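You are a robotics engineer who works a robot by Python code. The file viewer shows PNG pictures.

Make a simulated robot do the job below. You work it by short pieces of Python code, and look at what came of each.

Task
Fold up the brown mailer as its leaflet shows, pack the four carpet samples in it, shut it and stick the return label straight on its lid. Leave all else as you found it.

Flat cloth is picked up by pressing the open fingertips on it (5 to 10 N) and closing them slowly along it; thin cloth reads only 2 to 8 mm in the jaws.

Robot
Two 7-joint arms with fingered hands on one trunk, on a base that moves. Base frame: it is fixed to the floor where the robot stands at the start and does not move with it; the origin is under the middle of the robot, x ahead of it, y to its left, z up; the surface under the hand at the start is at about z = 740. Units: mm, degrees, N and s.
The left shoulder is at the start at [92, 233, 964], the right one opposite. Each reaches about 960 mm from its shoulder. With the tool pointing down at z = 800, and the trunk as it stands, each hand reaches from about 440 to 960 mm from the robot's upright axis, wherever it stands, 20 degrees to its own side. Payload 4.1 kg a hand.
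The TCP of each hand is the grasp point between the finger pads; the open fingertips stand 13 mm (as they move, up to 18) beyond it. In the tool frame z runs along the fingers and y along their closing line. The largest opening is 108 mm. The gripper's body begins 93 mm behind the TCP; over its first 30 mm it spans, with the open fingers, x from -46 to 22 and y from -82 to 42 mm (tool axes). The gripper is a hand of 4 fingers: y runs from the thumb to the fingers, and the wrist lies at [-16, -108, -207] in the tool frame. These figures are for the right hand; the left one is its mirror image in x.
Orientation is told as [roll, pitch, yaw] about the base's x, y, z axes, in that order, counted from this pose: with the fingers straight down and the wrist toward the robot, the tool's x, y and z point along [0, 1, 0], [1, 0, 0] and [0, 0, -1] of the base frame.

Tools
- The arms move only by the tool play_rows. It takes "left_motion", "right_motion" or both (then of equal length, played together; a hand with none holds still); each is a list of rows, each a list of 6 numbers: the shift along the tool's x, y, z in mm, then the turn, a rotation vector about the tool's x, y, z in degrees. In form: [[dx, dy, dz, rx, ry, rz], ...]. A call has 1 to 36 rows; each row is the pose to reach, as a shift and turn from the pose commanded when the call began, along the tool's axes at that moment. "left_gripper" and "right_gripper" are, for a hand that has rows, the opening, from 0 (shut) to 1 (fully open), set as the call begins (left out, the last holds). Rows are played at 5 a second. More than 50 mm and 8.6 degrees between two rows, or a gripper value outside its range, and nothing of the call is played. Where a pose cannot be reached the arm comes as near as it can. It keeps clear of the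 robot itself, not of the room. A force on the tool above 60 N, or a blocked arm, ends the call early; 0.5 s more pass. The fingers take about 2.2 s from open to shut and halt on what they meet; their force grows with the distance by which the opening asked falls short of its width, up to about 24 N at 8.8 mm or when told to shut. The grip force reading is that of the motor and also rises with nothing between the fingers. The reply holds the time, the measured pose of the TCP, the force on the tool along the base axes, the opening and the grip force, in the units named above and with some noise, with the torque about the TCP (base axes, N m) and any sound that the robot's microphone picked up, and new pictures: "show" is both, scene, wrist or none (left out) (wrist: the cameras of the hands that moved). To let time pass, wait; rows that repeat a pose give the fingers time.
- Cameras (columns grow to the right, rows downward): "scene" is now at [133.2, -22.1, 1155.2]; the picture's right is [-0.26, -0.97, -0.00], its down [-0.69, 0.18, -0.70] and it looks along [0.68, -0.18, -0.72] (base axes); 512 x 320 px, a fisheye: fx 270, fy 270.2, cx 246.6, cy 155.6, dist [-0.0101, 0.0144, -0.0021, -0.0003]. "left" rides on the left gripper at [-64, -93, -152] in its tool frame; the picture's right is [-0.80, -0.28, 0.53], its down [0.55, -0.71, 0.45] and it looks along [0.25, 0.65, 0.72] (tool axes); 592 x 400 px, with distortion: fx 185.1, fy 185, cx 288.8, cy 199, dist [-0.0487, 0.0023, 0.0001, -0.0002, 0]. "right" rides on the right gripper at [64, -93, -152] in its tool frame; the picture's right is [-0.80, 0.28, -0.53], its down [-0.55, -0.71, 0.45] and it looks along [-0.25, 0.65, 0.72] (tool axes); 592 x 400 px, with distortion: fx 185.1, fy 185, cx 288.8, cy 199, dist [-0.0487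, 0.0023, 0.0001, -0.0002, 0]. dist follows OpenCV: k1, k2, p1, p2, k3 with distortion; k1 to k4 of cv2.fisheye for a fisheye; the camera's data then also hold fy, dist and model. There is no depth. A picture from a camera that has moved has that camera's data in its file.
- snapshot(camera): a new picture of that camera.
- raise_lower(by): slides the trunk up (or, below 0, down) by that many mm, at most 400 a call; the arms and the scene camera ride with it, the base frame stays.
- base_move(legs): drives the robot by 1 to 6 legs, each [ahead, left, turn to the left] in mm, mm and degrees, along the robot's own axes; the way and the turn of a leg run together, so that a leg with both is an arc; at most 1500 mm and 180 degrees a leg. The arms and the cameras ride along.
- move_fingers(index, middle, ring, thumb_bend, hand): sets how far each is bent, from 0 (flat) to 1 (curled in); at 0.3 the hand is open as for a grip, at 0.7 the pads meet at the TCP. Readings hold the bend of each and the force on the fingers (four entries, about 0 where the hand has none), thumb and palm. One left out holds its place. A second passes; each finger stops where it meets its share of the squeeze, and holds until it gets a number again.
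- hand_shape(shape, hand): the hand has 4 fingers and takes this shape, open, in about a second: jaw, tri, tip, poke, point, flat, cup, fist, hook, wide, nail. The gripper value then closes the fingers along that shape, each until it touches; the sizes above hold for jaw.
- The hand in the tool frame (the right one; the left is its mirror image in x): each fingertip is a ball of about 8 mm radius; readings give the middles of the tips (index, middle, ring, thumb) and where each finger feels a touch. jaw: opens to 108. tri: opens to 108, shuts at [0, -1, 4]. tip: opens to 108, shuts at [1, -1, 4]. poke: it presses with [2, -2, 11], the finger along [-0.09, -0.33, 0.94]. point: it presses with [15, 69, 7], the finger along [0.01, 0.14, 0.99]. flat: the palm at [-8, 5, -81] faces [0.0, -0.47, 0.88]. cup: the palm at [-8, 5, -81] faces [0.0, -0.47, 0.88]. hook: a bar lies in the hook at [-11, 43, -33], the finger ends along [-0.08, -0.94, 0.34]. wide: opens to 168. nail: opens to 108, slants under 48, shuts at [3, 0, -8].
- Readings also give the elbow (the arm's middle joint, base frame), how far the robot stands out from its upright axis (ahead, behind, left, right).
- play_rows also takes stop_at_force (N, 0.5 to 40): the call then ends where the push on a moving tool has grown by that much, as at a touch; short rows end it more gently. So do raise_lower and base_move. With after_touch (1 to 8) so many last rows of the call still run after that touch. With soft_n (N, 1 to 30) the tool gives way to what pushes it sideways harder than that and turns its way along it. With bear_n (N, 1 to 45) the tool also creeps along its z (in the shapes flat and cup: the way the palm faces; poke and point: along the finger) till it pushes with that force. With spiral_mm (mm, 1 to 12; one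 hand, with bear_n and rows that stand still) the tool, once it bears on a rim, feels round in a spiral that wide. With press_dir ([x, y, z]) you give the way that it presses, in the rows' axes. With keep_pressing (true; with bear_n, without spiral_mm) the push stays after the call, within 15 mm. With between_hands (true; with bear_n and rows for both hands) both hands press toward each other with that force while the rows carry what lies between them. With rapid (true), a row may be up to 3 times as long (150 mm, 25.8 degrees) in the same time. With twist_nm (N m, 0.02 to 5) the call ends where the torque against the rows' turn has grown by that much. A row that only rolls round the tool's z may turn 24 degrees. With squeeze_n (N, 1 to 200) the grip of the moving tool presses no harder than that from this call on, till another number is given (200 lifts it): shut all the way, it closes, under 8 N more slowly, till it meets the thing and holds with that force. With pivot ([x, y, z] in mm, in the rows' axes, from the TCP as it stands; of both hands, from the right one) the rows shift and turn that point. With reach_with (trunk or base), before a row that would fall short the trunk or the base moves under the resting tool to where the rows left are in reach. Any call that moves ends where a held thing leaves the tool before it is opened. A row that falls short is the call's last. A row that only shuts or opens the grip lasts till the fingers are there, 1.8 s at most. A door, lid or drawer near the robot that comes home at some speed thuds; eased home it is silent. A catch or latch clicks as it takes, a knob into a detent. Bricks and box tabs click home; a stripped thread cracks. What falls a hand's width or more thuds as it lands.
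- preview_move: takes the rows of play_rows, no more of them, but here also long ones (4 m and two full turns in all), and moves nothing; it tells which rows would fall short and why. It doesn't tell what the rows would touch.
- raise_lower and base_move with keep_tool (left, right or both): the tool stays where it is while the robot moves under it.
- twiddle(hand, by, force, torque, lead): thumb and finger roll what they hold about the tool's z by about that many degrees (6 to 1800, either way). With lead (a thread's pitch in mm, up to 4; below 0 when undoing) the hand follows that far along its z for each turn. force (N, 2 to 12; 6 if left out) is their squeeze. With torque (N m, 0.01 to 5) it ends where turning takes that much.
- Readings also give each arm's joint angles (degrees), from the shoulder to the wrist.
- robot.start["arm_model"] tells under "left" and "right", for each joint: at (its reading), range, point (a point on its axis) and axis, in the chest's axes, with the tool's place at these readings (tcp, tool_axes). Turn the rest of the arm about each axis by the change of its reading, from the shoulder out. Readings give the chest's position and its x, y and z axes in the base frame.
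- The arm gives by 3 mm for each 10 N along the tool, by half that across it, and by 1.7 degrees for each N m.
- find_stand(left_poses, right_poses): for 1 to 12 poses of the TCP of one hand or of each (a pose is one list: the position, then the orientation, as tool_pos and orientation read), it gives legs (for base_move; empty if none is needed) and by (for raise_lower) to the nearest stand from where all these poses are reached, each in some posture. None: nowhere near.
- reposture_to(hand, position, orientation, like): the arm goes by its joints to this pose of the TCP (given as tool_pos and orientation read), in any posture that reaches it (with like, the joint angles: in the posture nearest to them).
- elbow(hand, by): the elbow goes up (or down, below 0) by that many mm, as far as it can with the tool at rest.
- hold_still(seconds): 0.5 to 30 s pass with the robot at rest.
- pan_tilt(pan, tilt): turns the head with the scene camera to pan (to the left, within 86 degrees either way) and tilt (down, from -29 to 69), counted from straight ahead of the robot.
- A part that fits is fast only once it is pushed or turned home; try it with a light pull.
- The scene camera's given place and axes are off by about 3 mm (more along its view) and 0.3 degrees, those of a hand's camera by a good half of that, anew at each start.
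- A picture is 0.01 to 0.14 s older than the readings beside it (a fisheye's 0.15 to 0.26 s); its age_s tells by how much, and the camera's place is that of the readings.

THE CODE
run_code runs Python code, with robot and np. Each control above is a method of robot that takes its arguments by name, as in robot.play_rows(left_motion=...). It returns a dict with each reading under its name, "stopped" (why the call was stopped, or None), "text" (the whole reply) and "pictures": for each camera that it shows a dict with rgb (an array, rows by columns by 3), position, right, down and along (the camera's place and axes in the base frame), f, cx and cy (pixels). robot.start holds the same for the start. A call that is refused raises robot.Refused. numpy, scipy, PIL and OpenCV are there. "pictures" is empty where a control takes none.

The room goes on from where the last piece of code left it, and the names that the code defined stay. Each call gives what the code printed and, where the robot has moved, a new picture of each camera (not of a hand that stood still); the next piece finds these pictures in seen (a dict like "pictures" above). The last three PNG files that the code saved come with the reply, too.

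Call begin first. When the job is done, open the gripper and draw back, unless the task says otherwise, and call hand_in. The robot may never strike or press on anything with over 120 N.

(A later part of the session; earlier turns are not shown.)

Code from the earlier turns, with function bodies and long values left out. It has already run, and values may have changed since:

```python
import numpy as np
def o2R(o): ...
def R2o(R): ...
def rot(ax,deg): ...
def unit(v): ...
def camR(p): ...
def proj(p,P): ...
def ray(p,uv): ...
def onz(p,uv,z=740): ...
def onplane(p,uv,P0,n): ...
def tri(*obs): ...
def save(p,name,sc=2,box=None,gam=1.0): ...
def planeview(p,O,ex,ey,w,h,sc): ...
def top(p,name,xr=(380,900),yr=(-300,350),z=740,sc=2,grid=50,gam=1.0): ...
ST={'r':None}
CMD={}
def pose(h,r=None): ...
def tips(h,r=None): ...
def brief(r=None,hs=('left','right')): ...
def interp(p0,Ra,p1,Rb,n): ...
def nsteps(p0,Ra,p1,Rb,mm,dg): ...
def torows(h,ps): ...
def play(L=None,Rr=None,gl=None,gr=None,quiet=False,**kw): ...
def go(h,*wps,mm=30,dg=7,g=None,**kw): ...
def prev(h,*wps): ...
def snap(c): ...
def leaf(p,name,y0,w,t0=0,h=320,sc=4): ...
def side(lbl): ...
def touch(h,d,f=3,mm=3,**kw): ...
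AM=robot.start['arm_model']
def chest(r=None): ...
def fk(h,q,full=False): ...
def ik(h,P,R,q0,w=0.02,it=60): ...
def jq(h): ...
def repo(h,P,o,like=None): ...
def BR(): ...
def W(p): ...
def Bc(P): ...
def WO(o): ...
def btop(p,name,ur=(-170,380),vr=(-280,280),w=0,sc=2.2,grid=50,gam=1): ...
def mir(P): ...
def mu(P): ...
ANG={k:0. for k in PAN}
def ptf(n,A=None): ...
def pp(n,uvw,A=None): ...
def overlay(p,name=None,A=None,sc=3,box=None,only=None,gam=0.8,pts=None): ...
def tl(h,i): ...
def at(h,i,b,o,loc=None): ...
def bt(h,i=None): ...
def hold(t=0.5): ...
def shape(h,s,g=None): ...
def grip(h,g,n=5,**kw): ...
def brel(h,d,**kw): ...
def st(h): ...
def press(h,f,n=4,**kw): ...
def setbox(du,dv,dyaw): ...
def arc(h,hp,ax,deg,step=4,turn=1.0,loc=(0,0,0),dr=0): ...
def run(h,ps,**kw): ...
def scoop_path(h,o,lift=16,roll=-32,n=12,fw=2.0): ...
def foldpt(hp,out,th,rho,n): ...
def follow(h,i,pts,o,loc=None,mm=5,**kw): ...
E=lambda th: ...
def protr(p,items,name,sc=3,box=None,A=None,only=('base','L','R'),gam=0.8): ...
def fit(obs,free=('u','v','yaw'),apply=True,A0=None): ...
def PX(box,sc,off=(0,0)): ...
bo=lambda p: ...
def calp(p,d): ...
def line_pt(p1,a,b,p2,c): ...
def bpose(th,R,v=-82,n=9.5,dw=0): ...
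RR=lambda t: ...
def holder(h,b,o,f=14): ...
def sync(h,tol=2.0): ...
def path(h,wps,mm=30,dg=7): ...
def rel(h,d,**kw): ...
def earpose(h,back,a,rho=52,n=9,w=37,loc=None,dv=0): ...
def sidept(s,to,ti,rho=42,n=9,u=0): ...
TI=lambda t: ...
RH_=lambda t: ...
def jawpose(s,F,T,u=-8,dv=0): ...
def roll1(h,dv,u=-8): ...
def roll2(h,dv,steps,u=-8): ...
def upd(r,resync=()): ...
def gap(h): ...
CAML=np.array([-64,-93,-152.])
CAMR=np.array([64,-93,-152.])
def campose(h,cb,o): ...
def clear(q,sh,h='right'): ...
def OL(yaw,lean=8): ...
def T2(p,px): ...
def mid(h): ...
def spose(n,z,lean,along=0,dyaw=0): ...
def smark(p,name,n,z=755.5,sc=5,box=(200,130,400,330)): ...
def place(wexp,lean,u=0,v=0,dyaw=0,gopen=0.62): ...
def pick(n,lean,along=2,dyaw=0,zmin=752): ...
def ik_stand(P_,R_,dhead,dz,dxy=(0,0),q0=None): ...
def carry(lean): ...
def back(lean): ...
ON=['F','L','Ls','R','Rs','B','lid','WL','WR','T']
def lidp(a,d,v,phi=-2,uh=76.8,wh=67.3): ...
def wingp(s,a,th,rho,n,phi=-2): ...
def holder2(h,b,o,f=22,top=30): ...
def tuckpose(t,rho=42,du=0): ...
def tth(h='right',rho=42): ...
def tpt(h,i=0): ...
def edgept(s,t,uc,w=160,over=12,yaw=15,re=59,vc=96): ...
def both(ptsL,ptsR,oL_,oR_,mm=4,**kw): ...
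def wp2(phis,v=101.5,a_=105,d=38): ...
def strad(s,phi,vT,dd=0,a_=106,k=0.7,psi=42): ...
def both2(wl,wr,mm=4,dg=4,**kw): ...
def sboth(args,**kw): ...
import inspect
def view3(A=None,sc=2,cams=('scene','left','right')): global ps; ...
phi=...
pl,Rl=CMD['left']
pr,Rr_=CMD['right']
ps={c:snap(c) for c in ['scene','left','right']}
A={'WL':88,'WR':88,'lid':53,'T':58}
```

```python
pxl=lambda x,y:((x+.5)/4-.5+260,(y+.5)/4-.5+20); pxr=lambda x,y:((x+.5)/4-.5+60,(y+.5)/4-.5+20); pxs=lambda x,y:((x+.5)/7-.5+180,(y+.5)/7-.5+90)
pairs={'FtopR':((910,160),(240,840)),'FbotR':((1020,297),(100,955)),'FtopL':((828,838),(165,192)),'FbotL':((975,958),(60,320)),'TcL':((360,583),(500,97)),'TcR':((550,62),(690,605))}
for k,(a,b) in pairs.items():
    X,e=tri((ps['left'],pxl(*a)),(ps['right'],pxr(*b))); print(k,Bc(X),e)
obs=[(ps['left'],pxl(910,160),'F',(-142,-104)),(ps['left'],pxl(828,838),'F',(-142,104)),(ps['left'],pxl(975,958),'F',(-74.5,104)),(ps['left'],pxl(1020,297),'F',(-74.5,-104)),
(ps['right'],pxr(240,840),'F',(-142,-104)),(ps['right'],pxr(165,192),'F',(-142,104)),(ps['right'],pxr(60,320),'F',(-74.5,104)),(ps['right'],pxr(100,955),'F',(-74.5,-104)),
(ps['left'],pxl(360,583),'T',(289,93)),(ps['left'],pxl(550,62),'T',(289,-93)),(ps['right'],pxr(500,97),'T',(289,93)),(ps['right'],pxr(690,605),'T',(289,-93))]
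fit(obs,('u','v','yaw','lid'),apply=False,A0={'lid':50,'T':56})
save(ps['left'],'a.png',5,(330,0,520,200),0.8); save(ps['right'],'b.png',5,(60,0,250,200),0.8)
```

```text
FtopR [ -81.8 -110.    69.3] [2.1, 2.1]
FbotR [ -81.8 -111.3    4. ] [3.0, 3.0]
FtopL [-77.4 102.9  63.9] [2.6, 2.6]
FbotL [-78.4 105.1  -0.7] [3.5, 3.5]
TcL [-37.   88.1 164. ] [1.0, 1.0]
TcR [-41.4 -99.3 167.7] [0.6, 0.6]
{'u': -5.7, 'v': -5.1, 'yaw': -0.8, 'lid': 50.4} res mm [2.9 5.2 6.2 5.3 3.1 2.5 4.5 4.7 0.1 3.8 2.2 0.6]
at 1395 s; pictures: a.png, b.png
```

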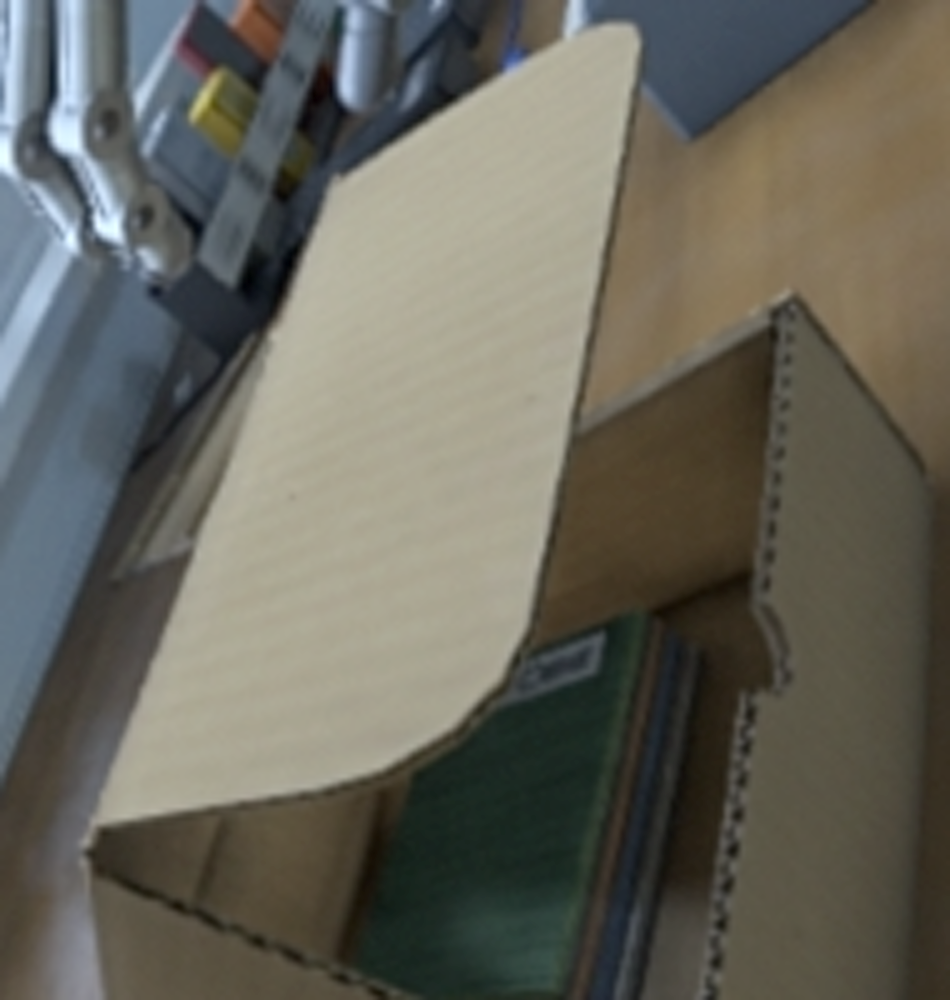

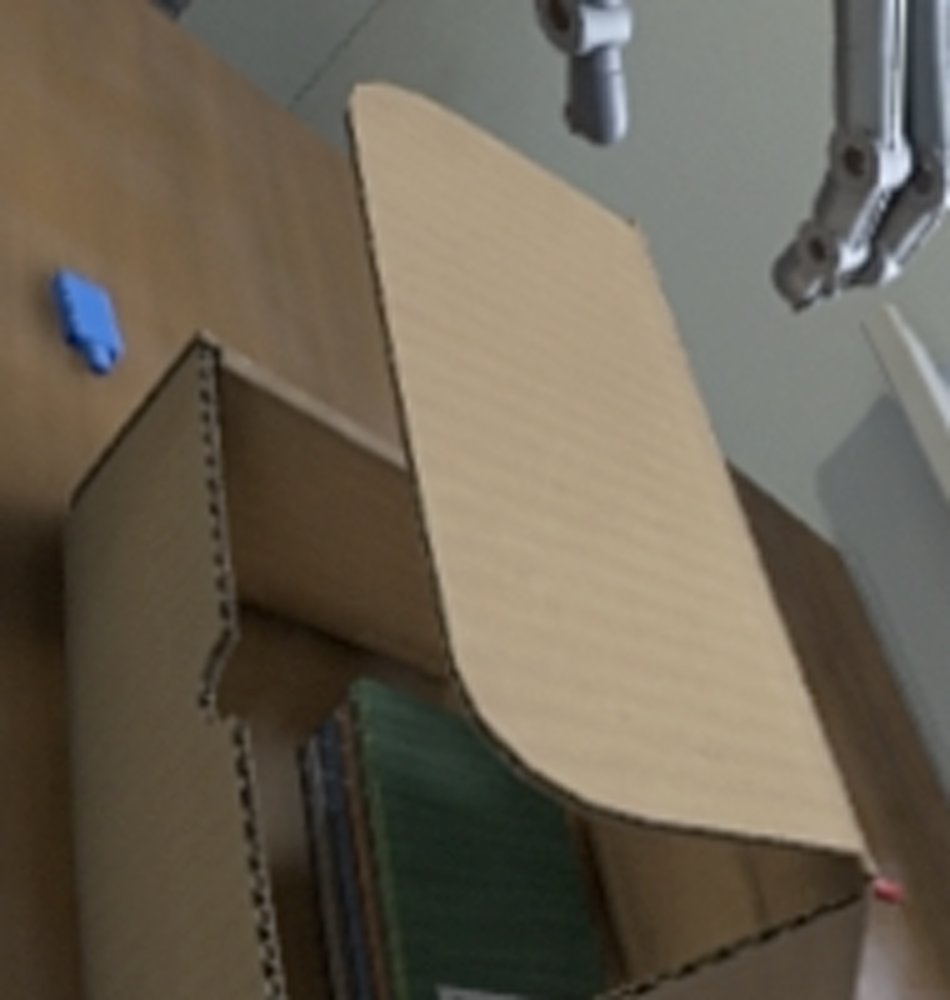

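```python
setbox(-4.5,-2,-0.6)
pl5=lambda x,y:((x+.5)/5-.5+330,(y+.5)/5-.5); pr5=lambda x,y:((x+.5)/5-.5+60,(y+.5)/5-.5)
for a,b in (((640,45),(455,670)),((530,630),(350,110))):
    X,e=tri((ps['left'],pl5(*a)),(ps['right'],pr5(*b))); X=Bc(X); d=X[[0,2]]-np.array([-34.7,166]); print(X,e,np.linalg.norm(d),np.degrees(np.arctan2(-d[0],d[1]))-49)
print(ST['r']['left_fingertips'],ST['r']['left_width'],ST['r']['right_fingertips'])
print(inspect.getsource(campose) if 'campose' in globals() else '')
```

```text
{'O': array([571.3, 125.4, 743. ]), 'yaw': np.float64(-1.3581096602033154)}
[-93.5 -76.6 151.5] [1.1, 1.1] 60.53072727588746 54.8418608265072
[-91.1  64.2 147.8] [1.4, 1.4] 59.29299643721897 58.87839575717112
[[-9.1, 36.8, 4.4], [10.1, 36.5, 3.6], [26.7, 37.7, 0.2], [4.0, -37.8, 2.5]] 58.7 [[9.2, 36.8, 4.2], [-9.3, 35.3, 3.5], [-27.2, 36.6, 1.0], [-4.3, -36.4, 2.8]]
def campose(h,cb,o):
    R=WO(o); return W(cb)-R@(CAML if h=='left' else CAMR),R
at 1395 s; pictures: none, as the robot has not moved
```

```python
print(Bc(ps['right']['position']),Bc(ps['left']['position']))
def tuckp(rho,n,th,phi,v=0,L=146.5):
    c,s=np.cos(np.radians(th)),np.sin(np.radians(th)); return lidp(L+rho*c+n*s,rho*s-n*c,v,phi)
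def pinch(phi,th,rho=39,af=102,nT=9,nF=9,v=0):
    T=tuckp(rho,nT,th,phi,v); F=lidp(af,-nF,v,phi); d=F-T; D=np.linalg.norm(d)
    g=(D-17)/105; tilt=np.degrees(np.arctan2(d[2],d[0]))+np.degrees(1.5/D)
    R=BR()@rot('y',-tilt)@o2R([0,0,0]); th_loc=np.array([2.,-9-52*g,2.5])
    return W(T)-R@th_loc,R,g,tilt
for a in ((49,57),(52,70),(55,85),(58,97),(60,104),(66,104),(70,104)):
    p,R,g,t=pinch(*a); print(a,Bc(p),round(g,3),round(t,1),'tip',tuckp(61,1,a[1],a[0]),'thumb',tuckp(39,9,a[1],a[0]))
p,R,g,t=pinch(49,57)
q,e=ik('left',p,R,jq('left')); print(q,e)
p2,R2,g2,t2=pinch(70,104); q2,e2=ik('left',p2,R2,q); print(q2,e2)
pr,Rr_=CMD['right']
cam=Bc(ps['right']['position'])
tgt=pr+BR()@[-76-cam[0],-5,-30]
print(Bc(tgt)); prev('right',(tgt,Rr_))
```

```text
[-163.9 -180.2  239.9] [-167.   180.   240.2]
(49, 57) [-33.1  -2.  154.3] 0.619 -13.3 tip [-92.7   0.  147.6] thumb [-73.7   0.  161.3]
(52, 70) [-36.8  -2.  144.1] 0.588 -4.2 tip [-90.9   0.  126. ] thumb [-76.5   0.  144.5]
(55, 85) [-38.5  -2.  133.5] 0.541 5.8 tip [-83.2   0.  105.2] thumb [-75.2   0.  127.2]
(58, 97) [-39.1  -2.  124.4] 0.495 14.3 tip [-74.1   0.   90.1] thumb [-72.1   0.  113.4]
(60, 104) [-39.1  -2.  119. ] 0.464 19.5 tip [-67.8   0.   82.2] thumb [-69.5   0.  105.5]
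(66, 104) [-43.8  -2.  106.6] 0.464 25.5 tip [-68.6   0.   67. ] thumb [-72.7   0.   90. ]
(70, 104) [-46.3  -2.   98.1] 0.464 29.5 tip [-68.2   0.   56.8] thumb [-73.9   0.   79.6]
[  71.    37.   -53.   107.6   59.5 -101.    73.6] 0.009853352242569743
[ 54.9  39.5 -72.5 123.9  -3.5 -91.7  88.4] 0.01029474821490378
[ 100.3 -168.9  141.8]
every row is in reach
right fingertips at the last pose, as now bent (base frame): [[690.0, -14.0, 892.0], [700.0, -29.0, 898.0], [708.0, -41.0, 908.0], [649.0, -73.0, 867.0]]
at 1395 s; pictures: scene
```

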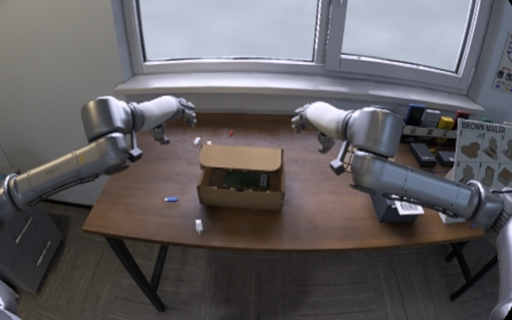

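```python
print(AM['left']['range'])
go('right',(tgt,Rr_),mm=20)
p,R,g,t=pinch(49,57)
pl,Rl=CMD['left']
wps=[(pl+[0,0,50],Rl),(p+[0,0,70],R),(p+[0,0,30],R)]
prev('left',*wps)
```

```text
[[-66.0, 170.0], [-23.0, 147.0], [-147.0, 147.0], [2.0, 144.0], [-164.0, 164.0], [-115.0, 115.0], [-172.0, 172.0]]
t=1396.4 
  right [669.1, -46.0, 882.2] [-22.6, -23.3, 45.8] F [0.1, -0.1, -0.9] w 57.8 g 0.1 ff [0.0, 0.1, 0.0, 0.0, 0.1, 0.0]
   > right joints allow a turn about the tool's z of: [210.0, -210.0]
   > stops so far: 5
every row is in reach
left fingertips at the last pose, as now bent (base frame): [[574.0, 114.0, 916.0], [574.0, 133.0, 916.0], [577.0, 150.0, 920.0], [503.0, 129.0, 934.0]]
at 1396 s; pictures: scene, right
```

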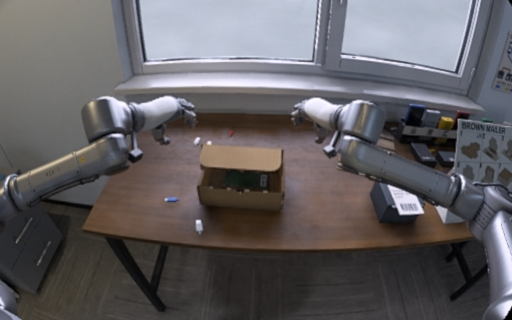

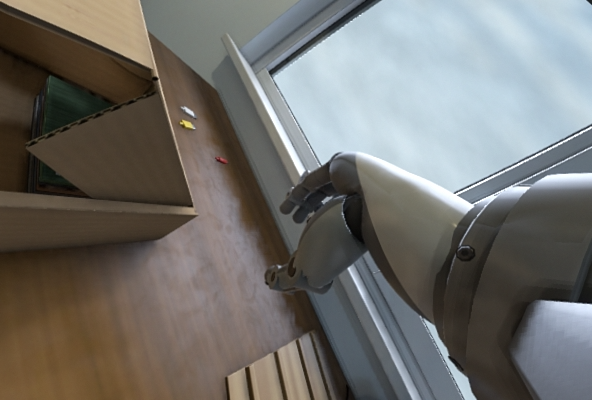

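```python
pic=snap('right')
def fake(h,P,R,pic):
    ax={'right':([-0.80,0.28,-0.53],[-0.55,-0.71,0.45],[-0.25,0.65,0.72]),'left':([-0.80,-0.28,0.53],[0.55,-0.71,0.45],[0.25,0.65,0.72])}[h]
    q=dict(pic); q['position']=P+R@(CAMR if h=='right' else CAML); q['right'],q['down'],q['along']=[R@np.array(a) for a in ax]; return q
targets=W([[-76,0,67],[-76,-105,67],[-76,100,67],[-40,0,160],[-92,-90,148]])
for yaw,tilt,cb in ((65,10,(-76,-235,215)),(70,15,(-76,-250,200)),(60,15,(-76,-230,190)),(60,10,(-76,-220,210)),(55,10,(-76,-210,210)),(70,25,(-76,-270,170))):
    o=rot('z',yaw)@rot('y',-tilt)@o2R([0,0,0]); P_,R_=campose('right',cb,o)
    tp=Bc(np.array(ST['r']['right_fingertips'])@R_.T+P_)
    q,e=ik('right',P_,R_,jq('right'))
    print(yaw,tilt,cb,'tips',tp[0],tp[3],'px',proj(fake('right',P_,R_,pic),targets).round().tolist(),q,round(e,1))
```

```text
65 10 (-76, -235, 215) tips [  39.2 -117.7   83.7] [  20.8 -189.    72.4] px [[189.0, 117.0], [171.0, 177.0], [199.0, 84.0], [248.0, 61.0], [173.0, 75.0]] [ 58.   46.4 -48.1  97.2  81.9 -55.1 -10.9] 0.0
70 15 (-76, -250, 200) tips [  32.2 -112.9   82.7] [  20.6 -184.3   65.1] px [[202.0, 124.0], [182.0, 175.0], [213.0, 99.0], [261.0, 74.0], [195.0, 75.0]] [ 53.8  44.2 -42.   95.9  86.4 -55.7 -21.2] 0.0
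60 15 (-76, -230, 190) tips [  54.4 -113.8   72.7] [  30.5 -182.1   55.1] px [[165.0, 108.0], [148.0, 173.0], [174.0, 76.0], [231.0, 43.0], [147.0, 43.0]] [ 56.7  47.6 -52.1  98.   77.2 -45.   -5.2] 0.0
60 10 (-76, -220, 210) tips [  48.9 -113.2   78.7] [  24.5 -182.6   67.4] px [[170.0, 113.0], [155.0, 184.0], [179.0, 75.0], [233.0, 47.0], [146.0, 68.0]] [ 59.4  47.2 -52.8  98.2  76.9 -50.8  -2.4] 0.0
55 10 (-76, -210, 210) tips [  57.8 -114.5   78.7] [  27.3 -181.5   67.4] px [[150.0, 111.0], [139.0, 192.0], [156.0, 69.0], [214.0, 38.0], [117.0, 67.0]] [ 60.8  48.2 -56.5  99.2  71.7 -48.1   6.4] 0.0
70 25 (-76, -270, 170) tips [  38.3 -116.2   83.3] [  28.1 -183.7   53.6] px [[193.0, 130.0], [175.0, 167.0], [202.0, 111.0], [253.0, 83.0], [197.0, 67.0]] [ 46.8  41.5 -33.6  94.6  89.7 -52.4 -30.2] 0.0
at 1396 s; pictures: none, as the robot has not moved
```

```python
o=rot('z',65)@rot('y',-10)@o2R([0,0,0]); P_,R_=campose('right',(-76,-258,220),o)
go('right',(P_+[0,0,50],R_),(P_,R_),mm=20,quiet=True); st('right')
p,R,g,t=pinch(49,57)
pl,Rl=CMD['left']
go('left',(pl+[0,0,50],Rl),(p+[0,0,70],R),(p+[0,0,16],R),mm=20,g=g+0.02,quiet=True); hold(0.5); st('left'); print(jq('left'))
ANG.update({'lid':51,'T':57,'WL':88,'WR':88})
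ps={c:snap(c) for c in ['scene','left','right']}
overlay(ps['right'],'b.png',None,5,(110,10,340,240),ON,pts=tips('left')); overlay(ps['left'],'a.png',None,2,None,ON,pts=tips('left'))
```

```text
right tips(box) idx [  38.3 -139.8   88.9] th [  19.9 -211.1   77.7] F(box) [ 0.3 -0.7 -0.4] ff [0.0, 0.0, 0.0, 0.0, 0.0, 0.0] w 58.0 
left tips(box) idx [  8.2 -12.3 158.8] th [-73.3   0.9 179.1] F(box) [ 0.3  0.3 -0.2] ff [0.1, 0.0, 0.0, 0.1, 0.0, 0.0] w 69.1 
[ 75.6  40.3 -56.8 108.7  64.2 -97.8  75.9]
at 1403 s; pictures: scene, right, left, b.png, a.png
```

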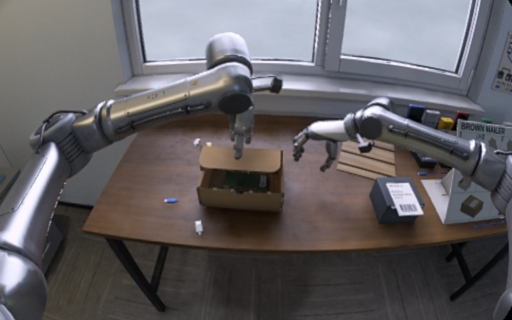

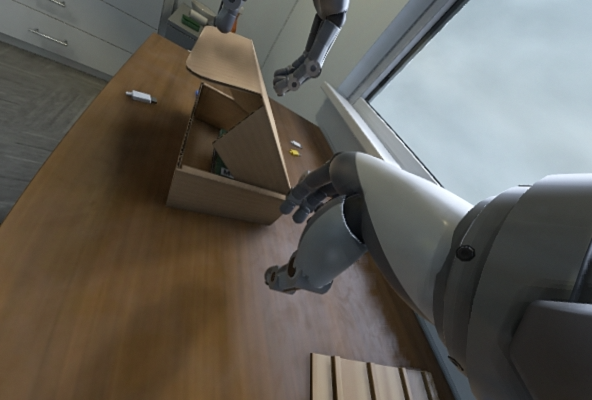

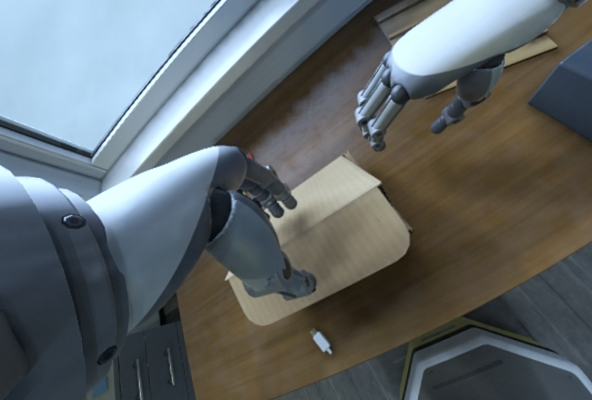

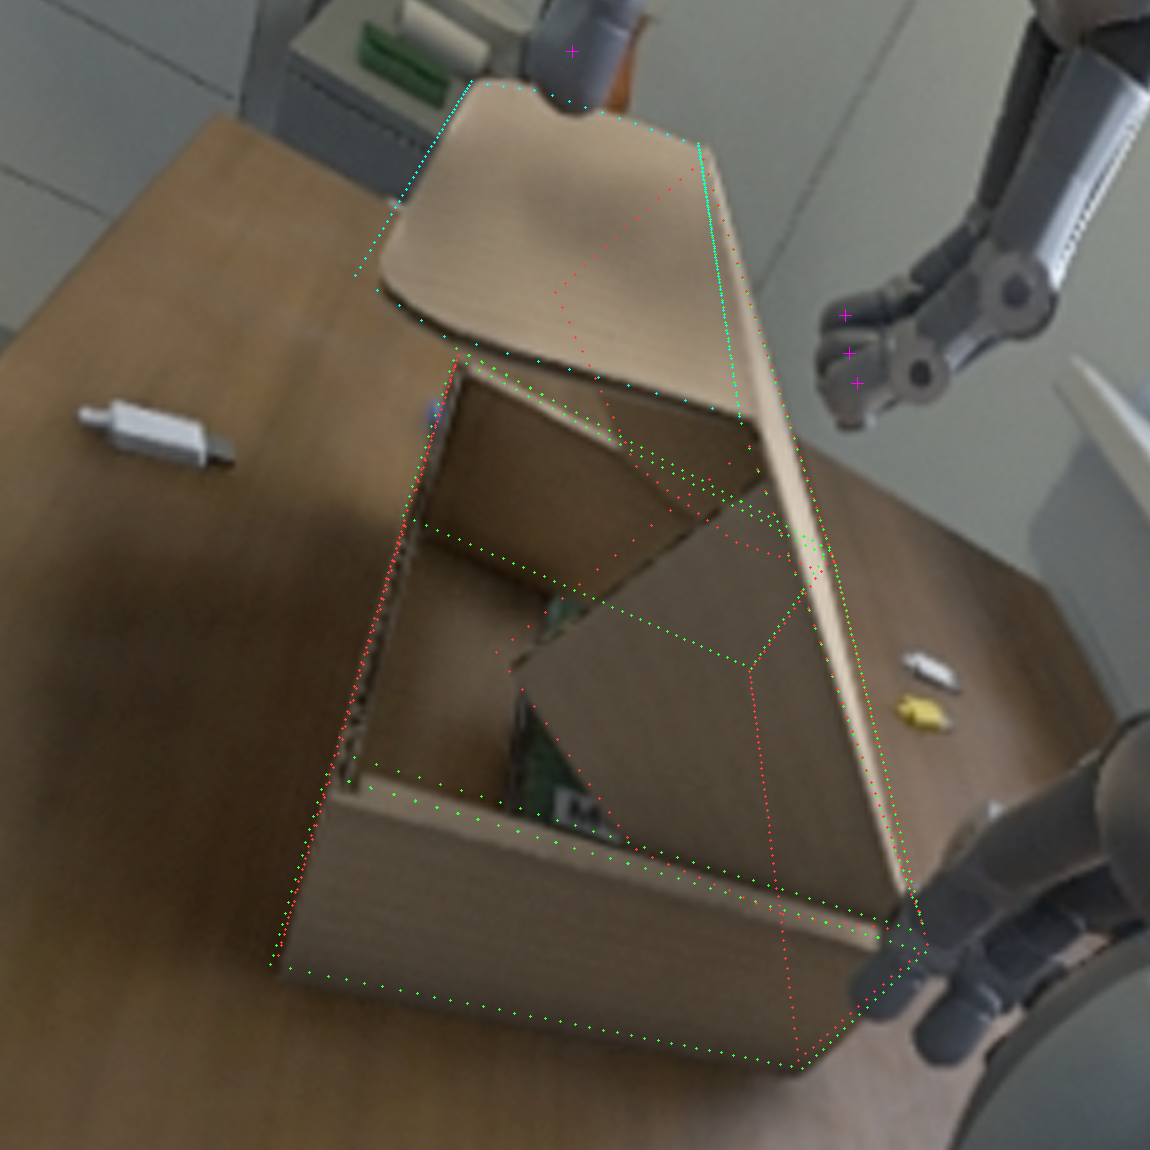

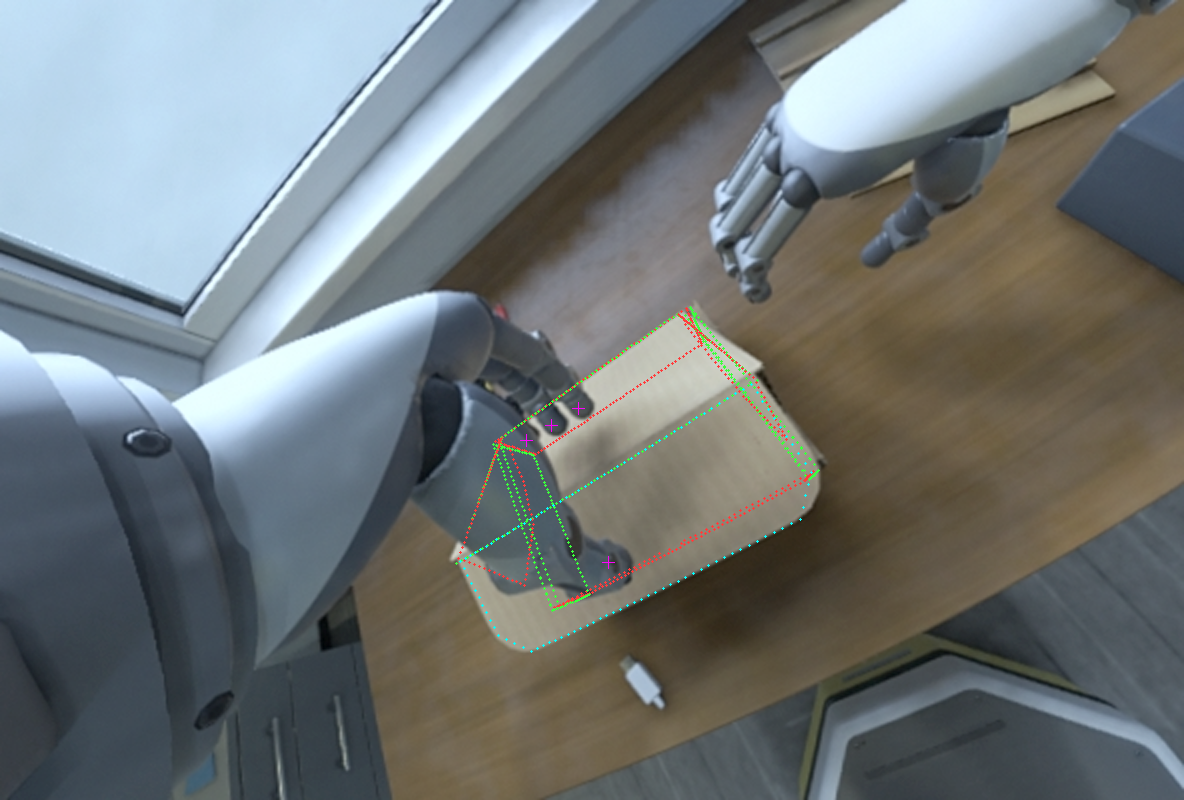

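```python
setbox(1.5,0,0)
def pgo(phi,th,mm=2.5,**kw):
    p,R,g,t=pinch(phi,th,**kw); r=go('left',(p,R),mm=mm,dg=2,g=float(g),quiet=True); r=hold(0.5)
    print((phi,th),'g %.2f'%g,end=' '); st('left'); return r
def side(phi,th):
    global ps
    ps={c:snap(c) for c in ['left','right']}
    A={'lid':phi+2,'T':th}
    overlay(ps['right'],'b.png',A,5,(110,10,340,240),ON,pts=tips('left')); save(ps['right'],'c.png',8,(150,30,300,190),0.7)
for a in ((48,57),(52,70),(55,85)): pgo(*a)
side(55,85)
```

```text
{'O': array([572.7, 125.4, 743. ]), 'yaw': np.float64(-1.3581096602033154)}
(48, 57) g 0.62 left tips(box) idx [  7.8  -8.9 141. ] th [-73.1   3.8 163.7] F(box) [0.9 0.2 0.6] ff [0.0, 0.9, 0.0, 0.0, 0.1, 0.1] w 65.0 [None, [10.2, 41.4, 13.7], None, None]
(52, 70) g 0.59 left tips(box) idx [  1.  -12.2 138.7] th [-78.2   0.1 145.9] F(box) [-0.2 -0.2  2. ] ff [0.0, 0.0, 0.0, 0.0, 1.1, 0.0] w 62.1 [None, None, None, [3.7, -35.5, 8.8]]
(55, 85) g 0.54 left tips(box) idx [ -1.5 -12.3 133.7] th [-76.    0.8 127.7] F(box) [-0.3  0.2  0.9] ff [0.1, 0.0, 0.0, 0.0, 2.0, 0.0] w 58.6 [None, None, None, [3.7, -33.9, 8.9]]
at 1410 s; pictures: scene, left, b.png, c.png
```

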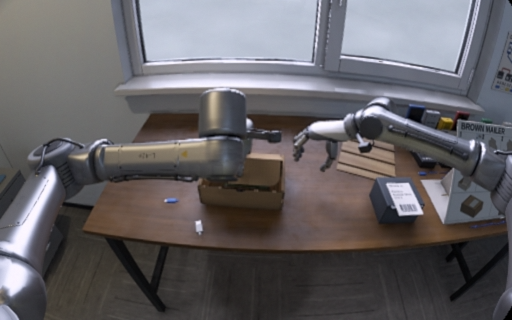

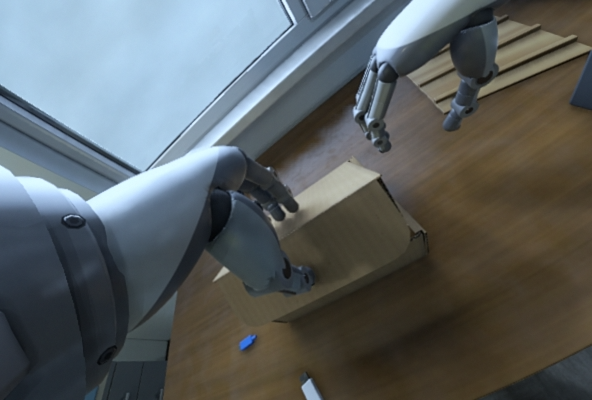

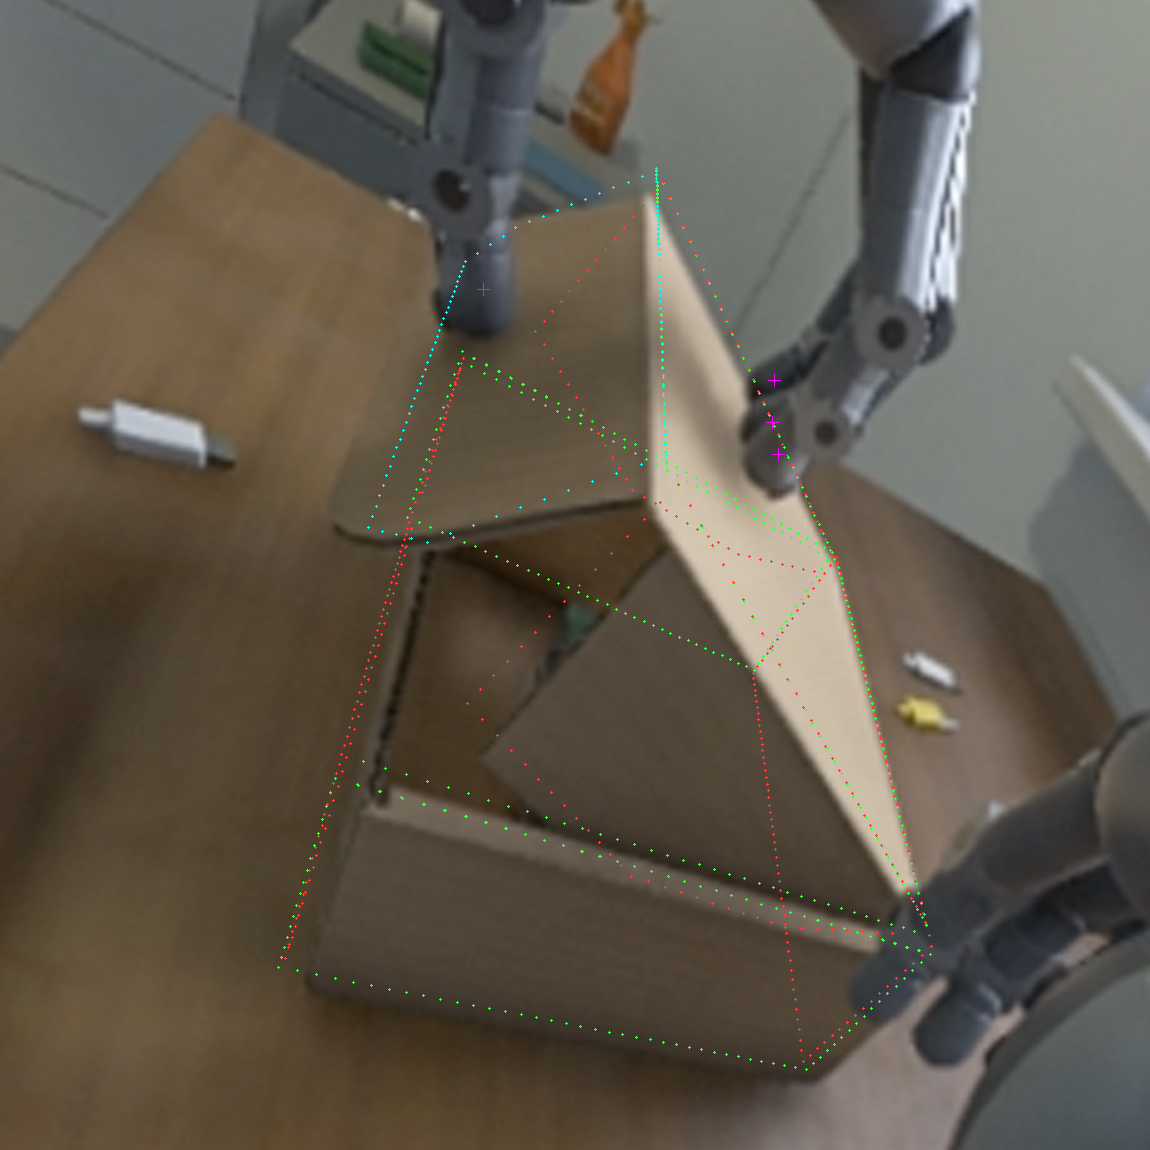

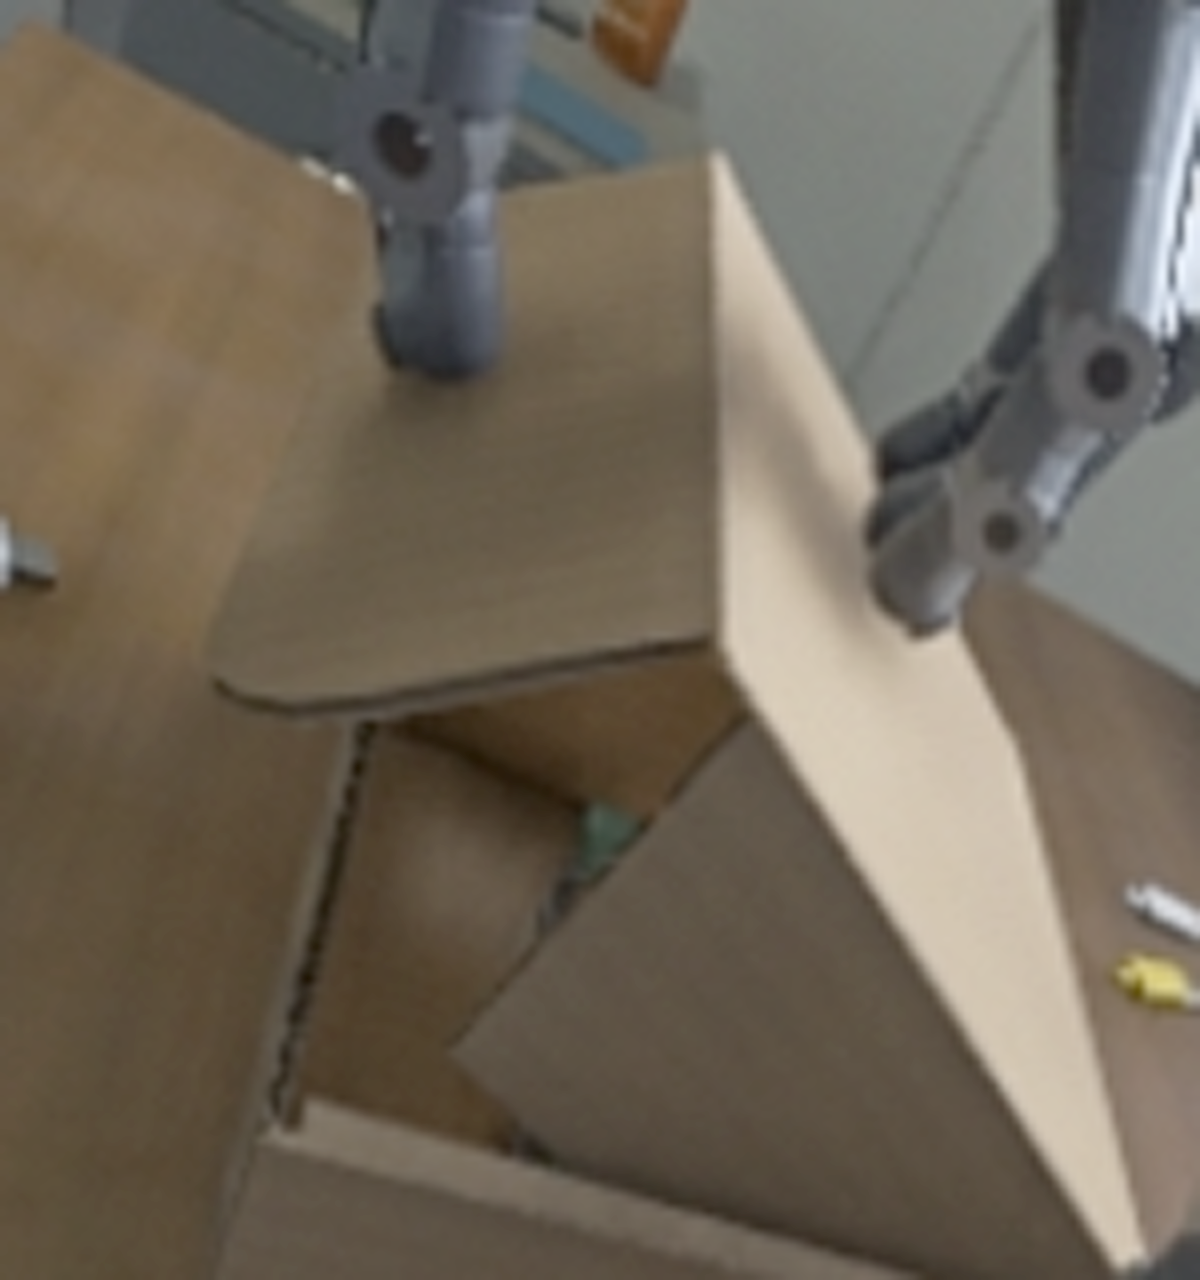

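```python
px5=lambda x,y:((x+.5)/5-.5+110,(y+.5)/5-.5+10)
ps['scene']=snap('scene')
save(ps['left'],'a.png',5,(200,140,450,340),0.7); overlay(ps['scene'],'c.png',{'lid':62,'T':73},7,(180,110,310,225),ON)
obs=[(ps['right'],px5(368,808),'R',(-75.5,-175)),(ps['right'],px5(305,985),'R',(-75.5,-107)),(ps['right'],px5(818,1080),'R',(75.5,-107)),(ps['right'],px5(648,497),'T',(289,-93)),(ps['right'],px5(648,195),'T',(289,93)),(ps['right'],px5(333,520),'T',(350,-72))]
fit(obs,('u','v','w','yaw','lid','T'),apply=False,A0={'lid':62,'T':73})
```

```text
{'u': 4.9, 'v': -3.3, 'w': -0.5, 'yaw': 0.4, 'lid': 60.2, 'T': 73.8} res mm [1.6 1.  1.1 1.4 1.1 1. ]
at 1410 s; pictures: a.png, c.png
```

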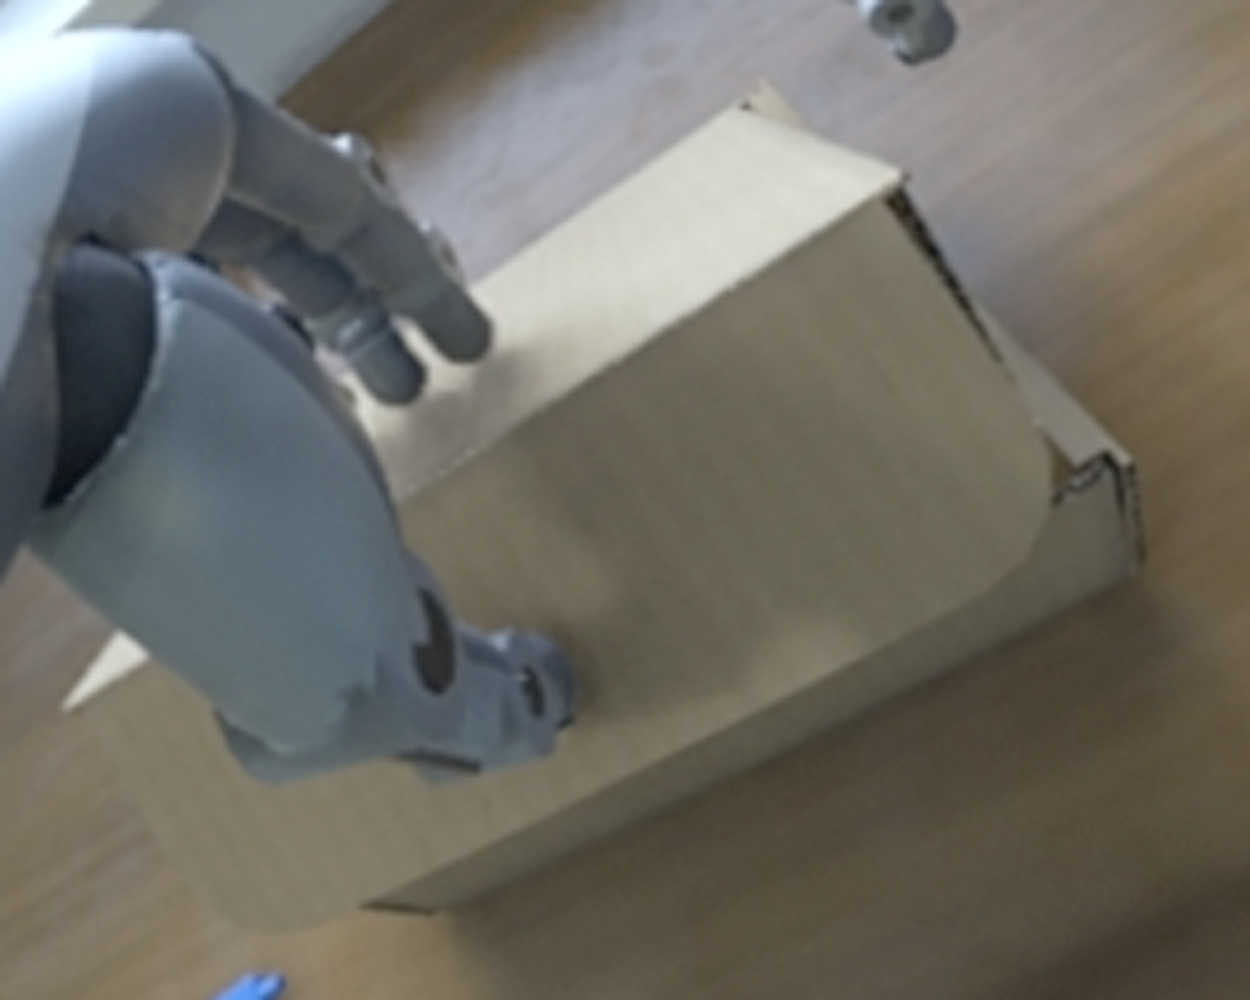

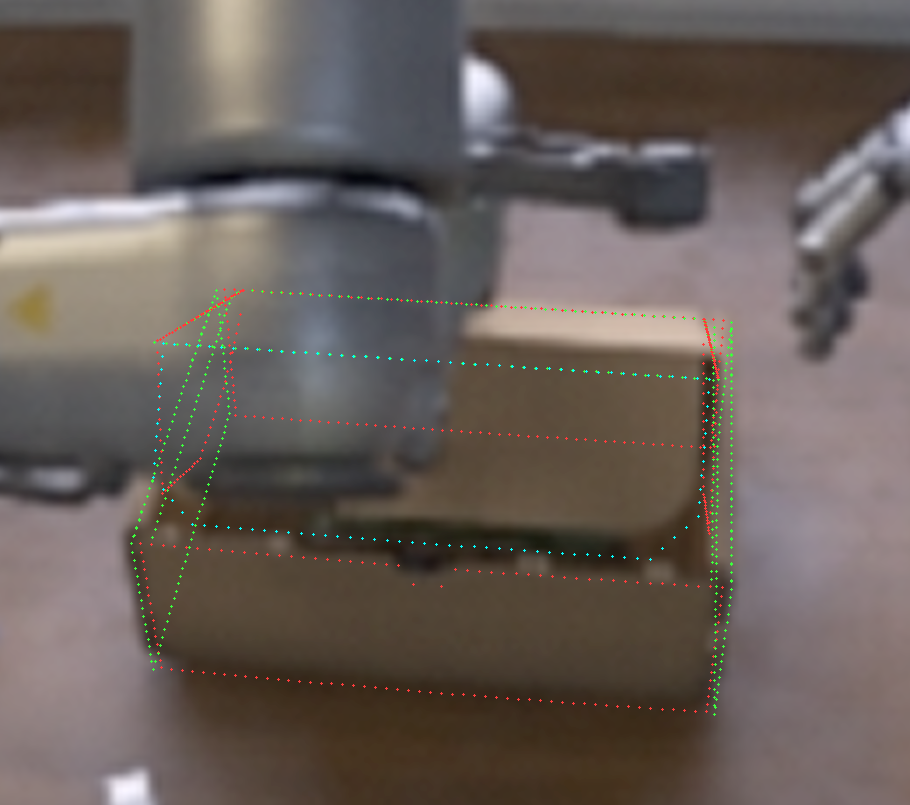

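```python
setbox(5,0,0)
K=dict(rho=37,af=100,nF=8)
for a in ((58,75),(57,84),(57,92)): pgo(*a,**K)
side(57,92)
```

```text
{'O': array([577.7, 125.2, 743. ]), 'yaw': np.float64(-1.3581096602033154)}
(58, 75) g 0.57 left tips(box) idx [ -4.2 -12.8 128.3] th [-81.3   0.3 126.8] F(box) [-0.4  0.9  2. ] ff [0.0, 0.8, 0.0, 0.0, 1.5, 0.0] w 61.8 [None, [7.4, 37.5, 12.5], None, [4.4, -35.4, 8.1]]
(57, 84) g 0.54 left tips(box) idx [ -2.2 -13.3 127.1] th [-73.3   0.4 123.5] F(box) [-1.  -0.7  2.4] ff [0.6, 0.5, 0.0, 0.0, 1.7, 0.1] w 55.3 [[-9.0, 30.6, 9.7], [4.8, 36.5, 13.0], None, [4.2, -32.3, 9.3]]
(57, 92) g 0.51 left tips(box) idx [ -1.5 -12.6 128.8] th [-73.4   0.3 119.8] F(box) [-1.6  1.1  2. ] ff [0.0, 0.1, 0.0, 0.0, 2.4, 0.0] w 56.6 [None, None, None, [3.5, -33.2, 9.0]]
at 1414 s; pictures: scene, left, b.png, c.png
```

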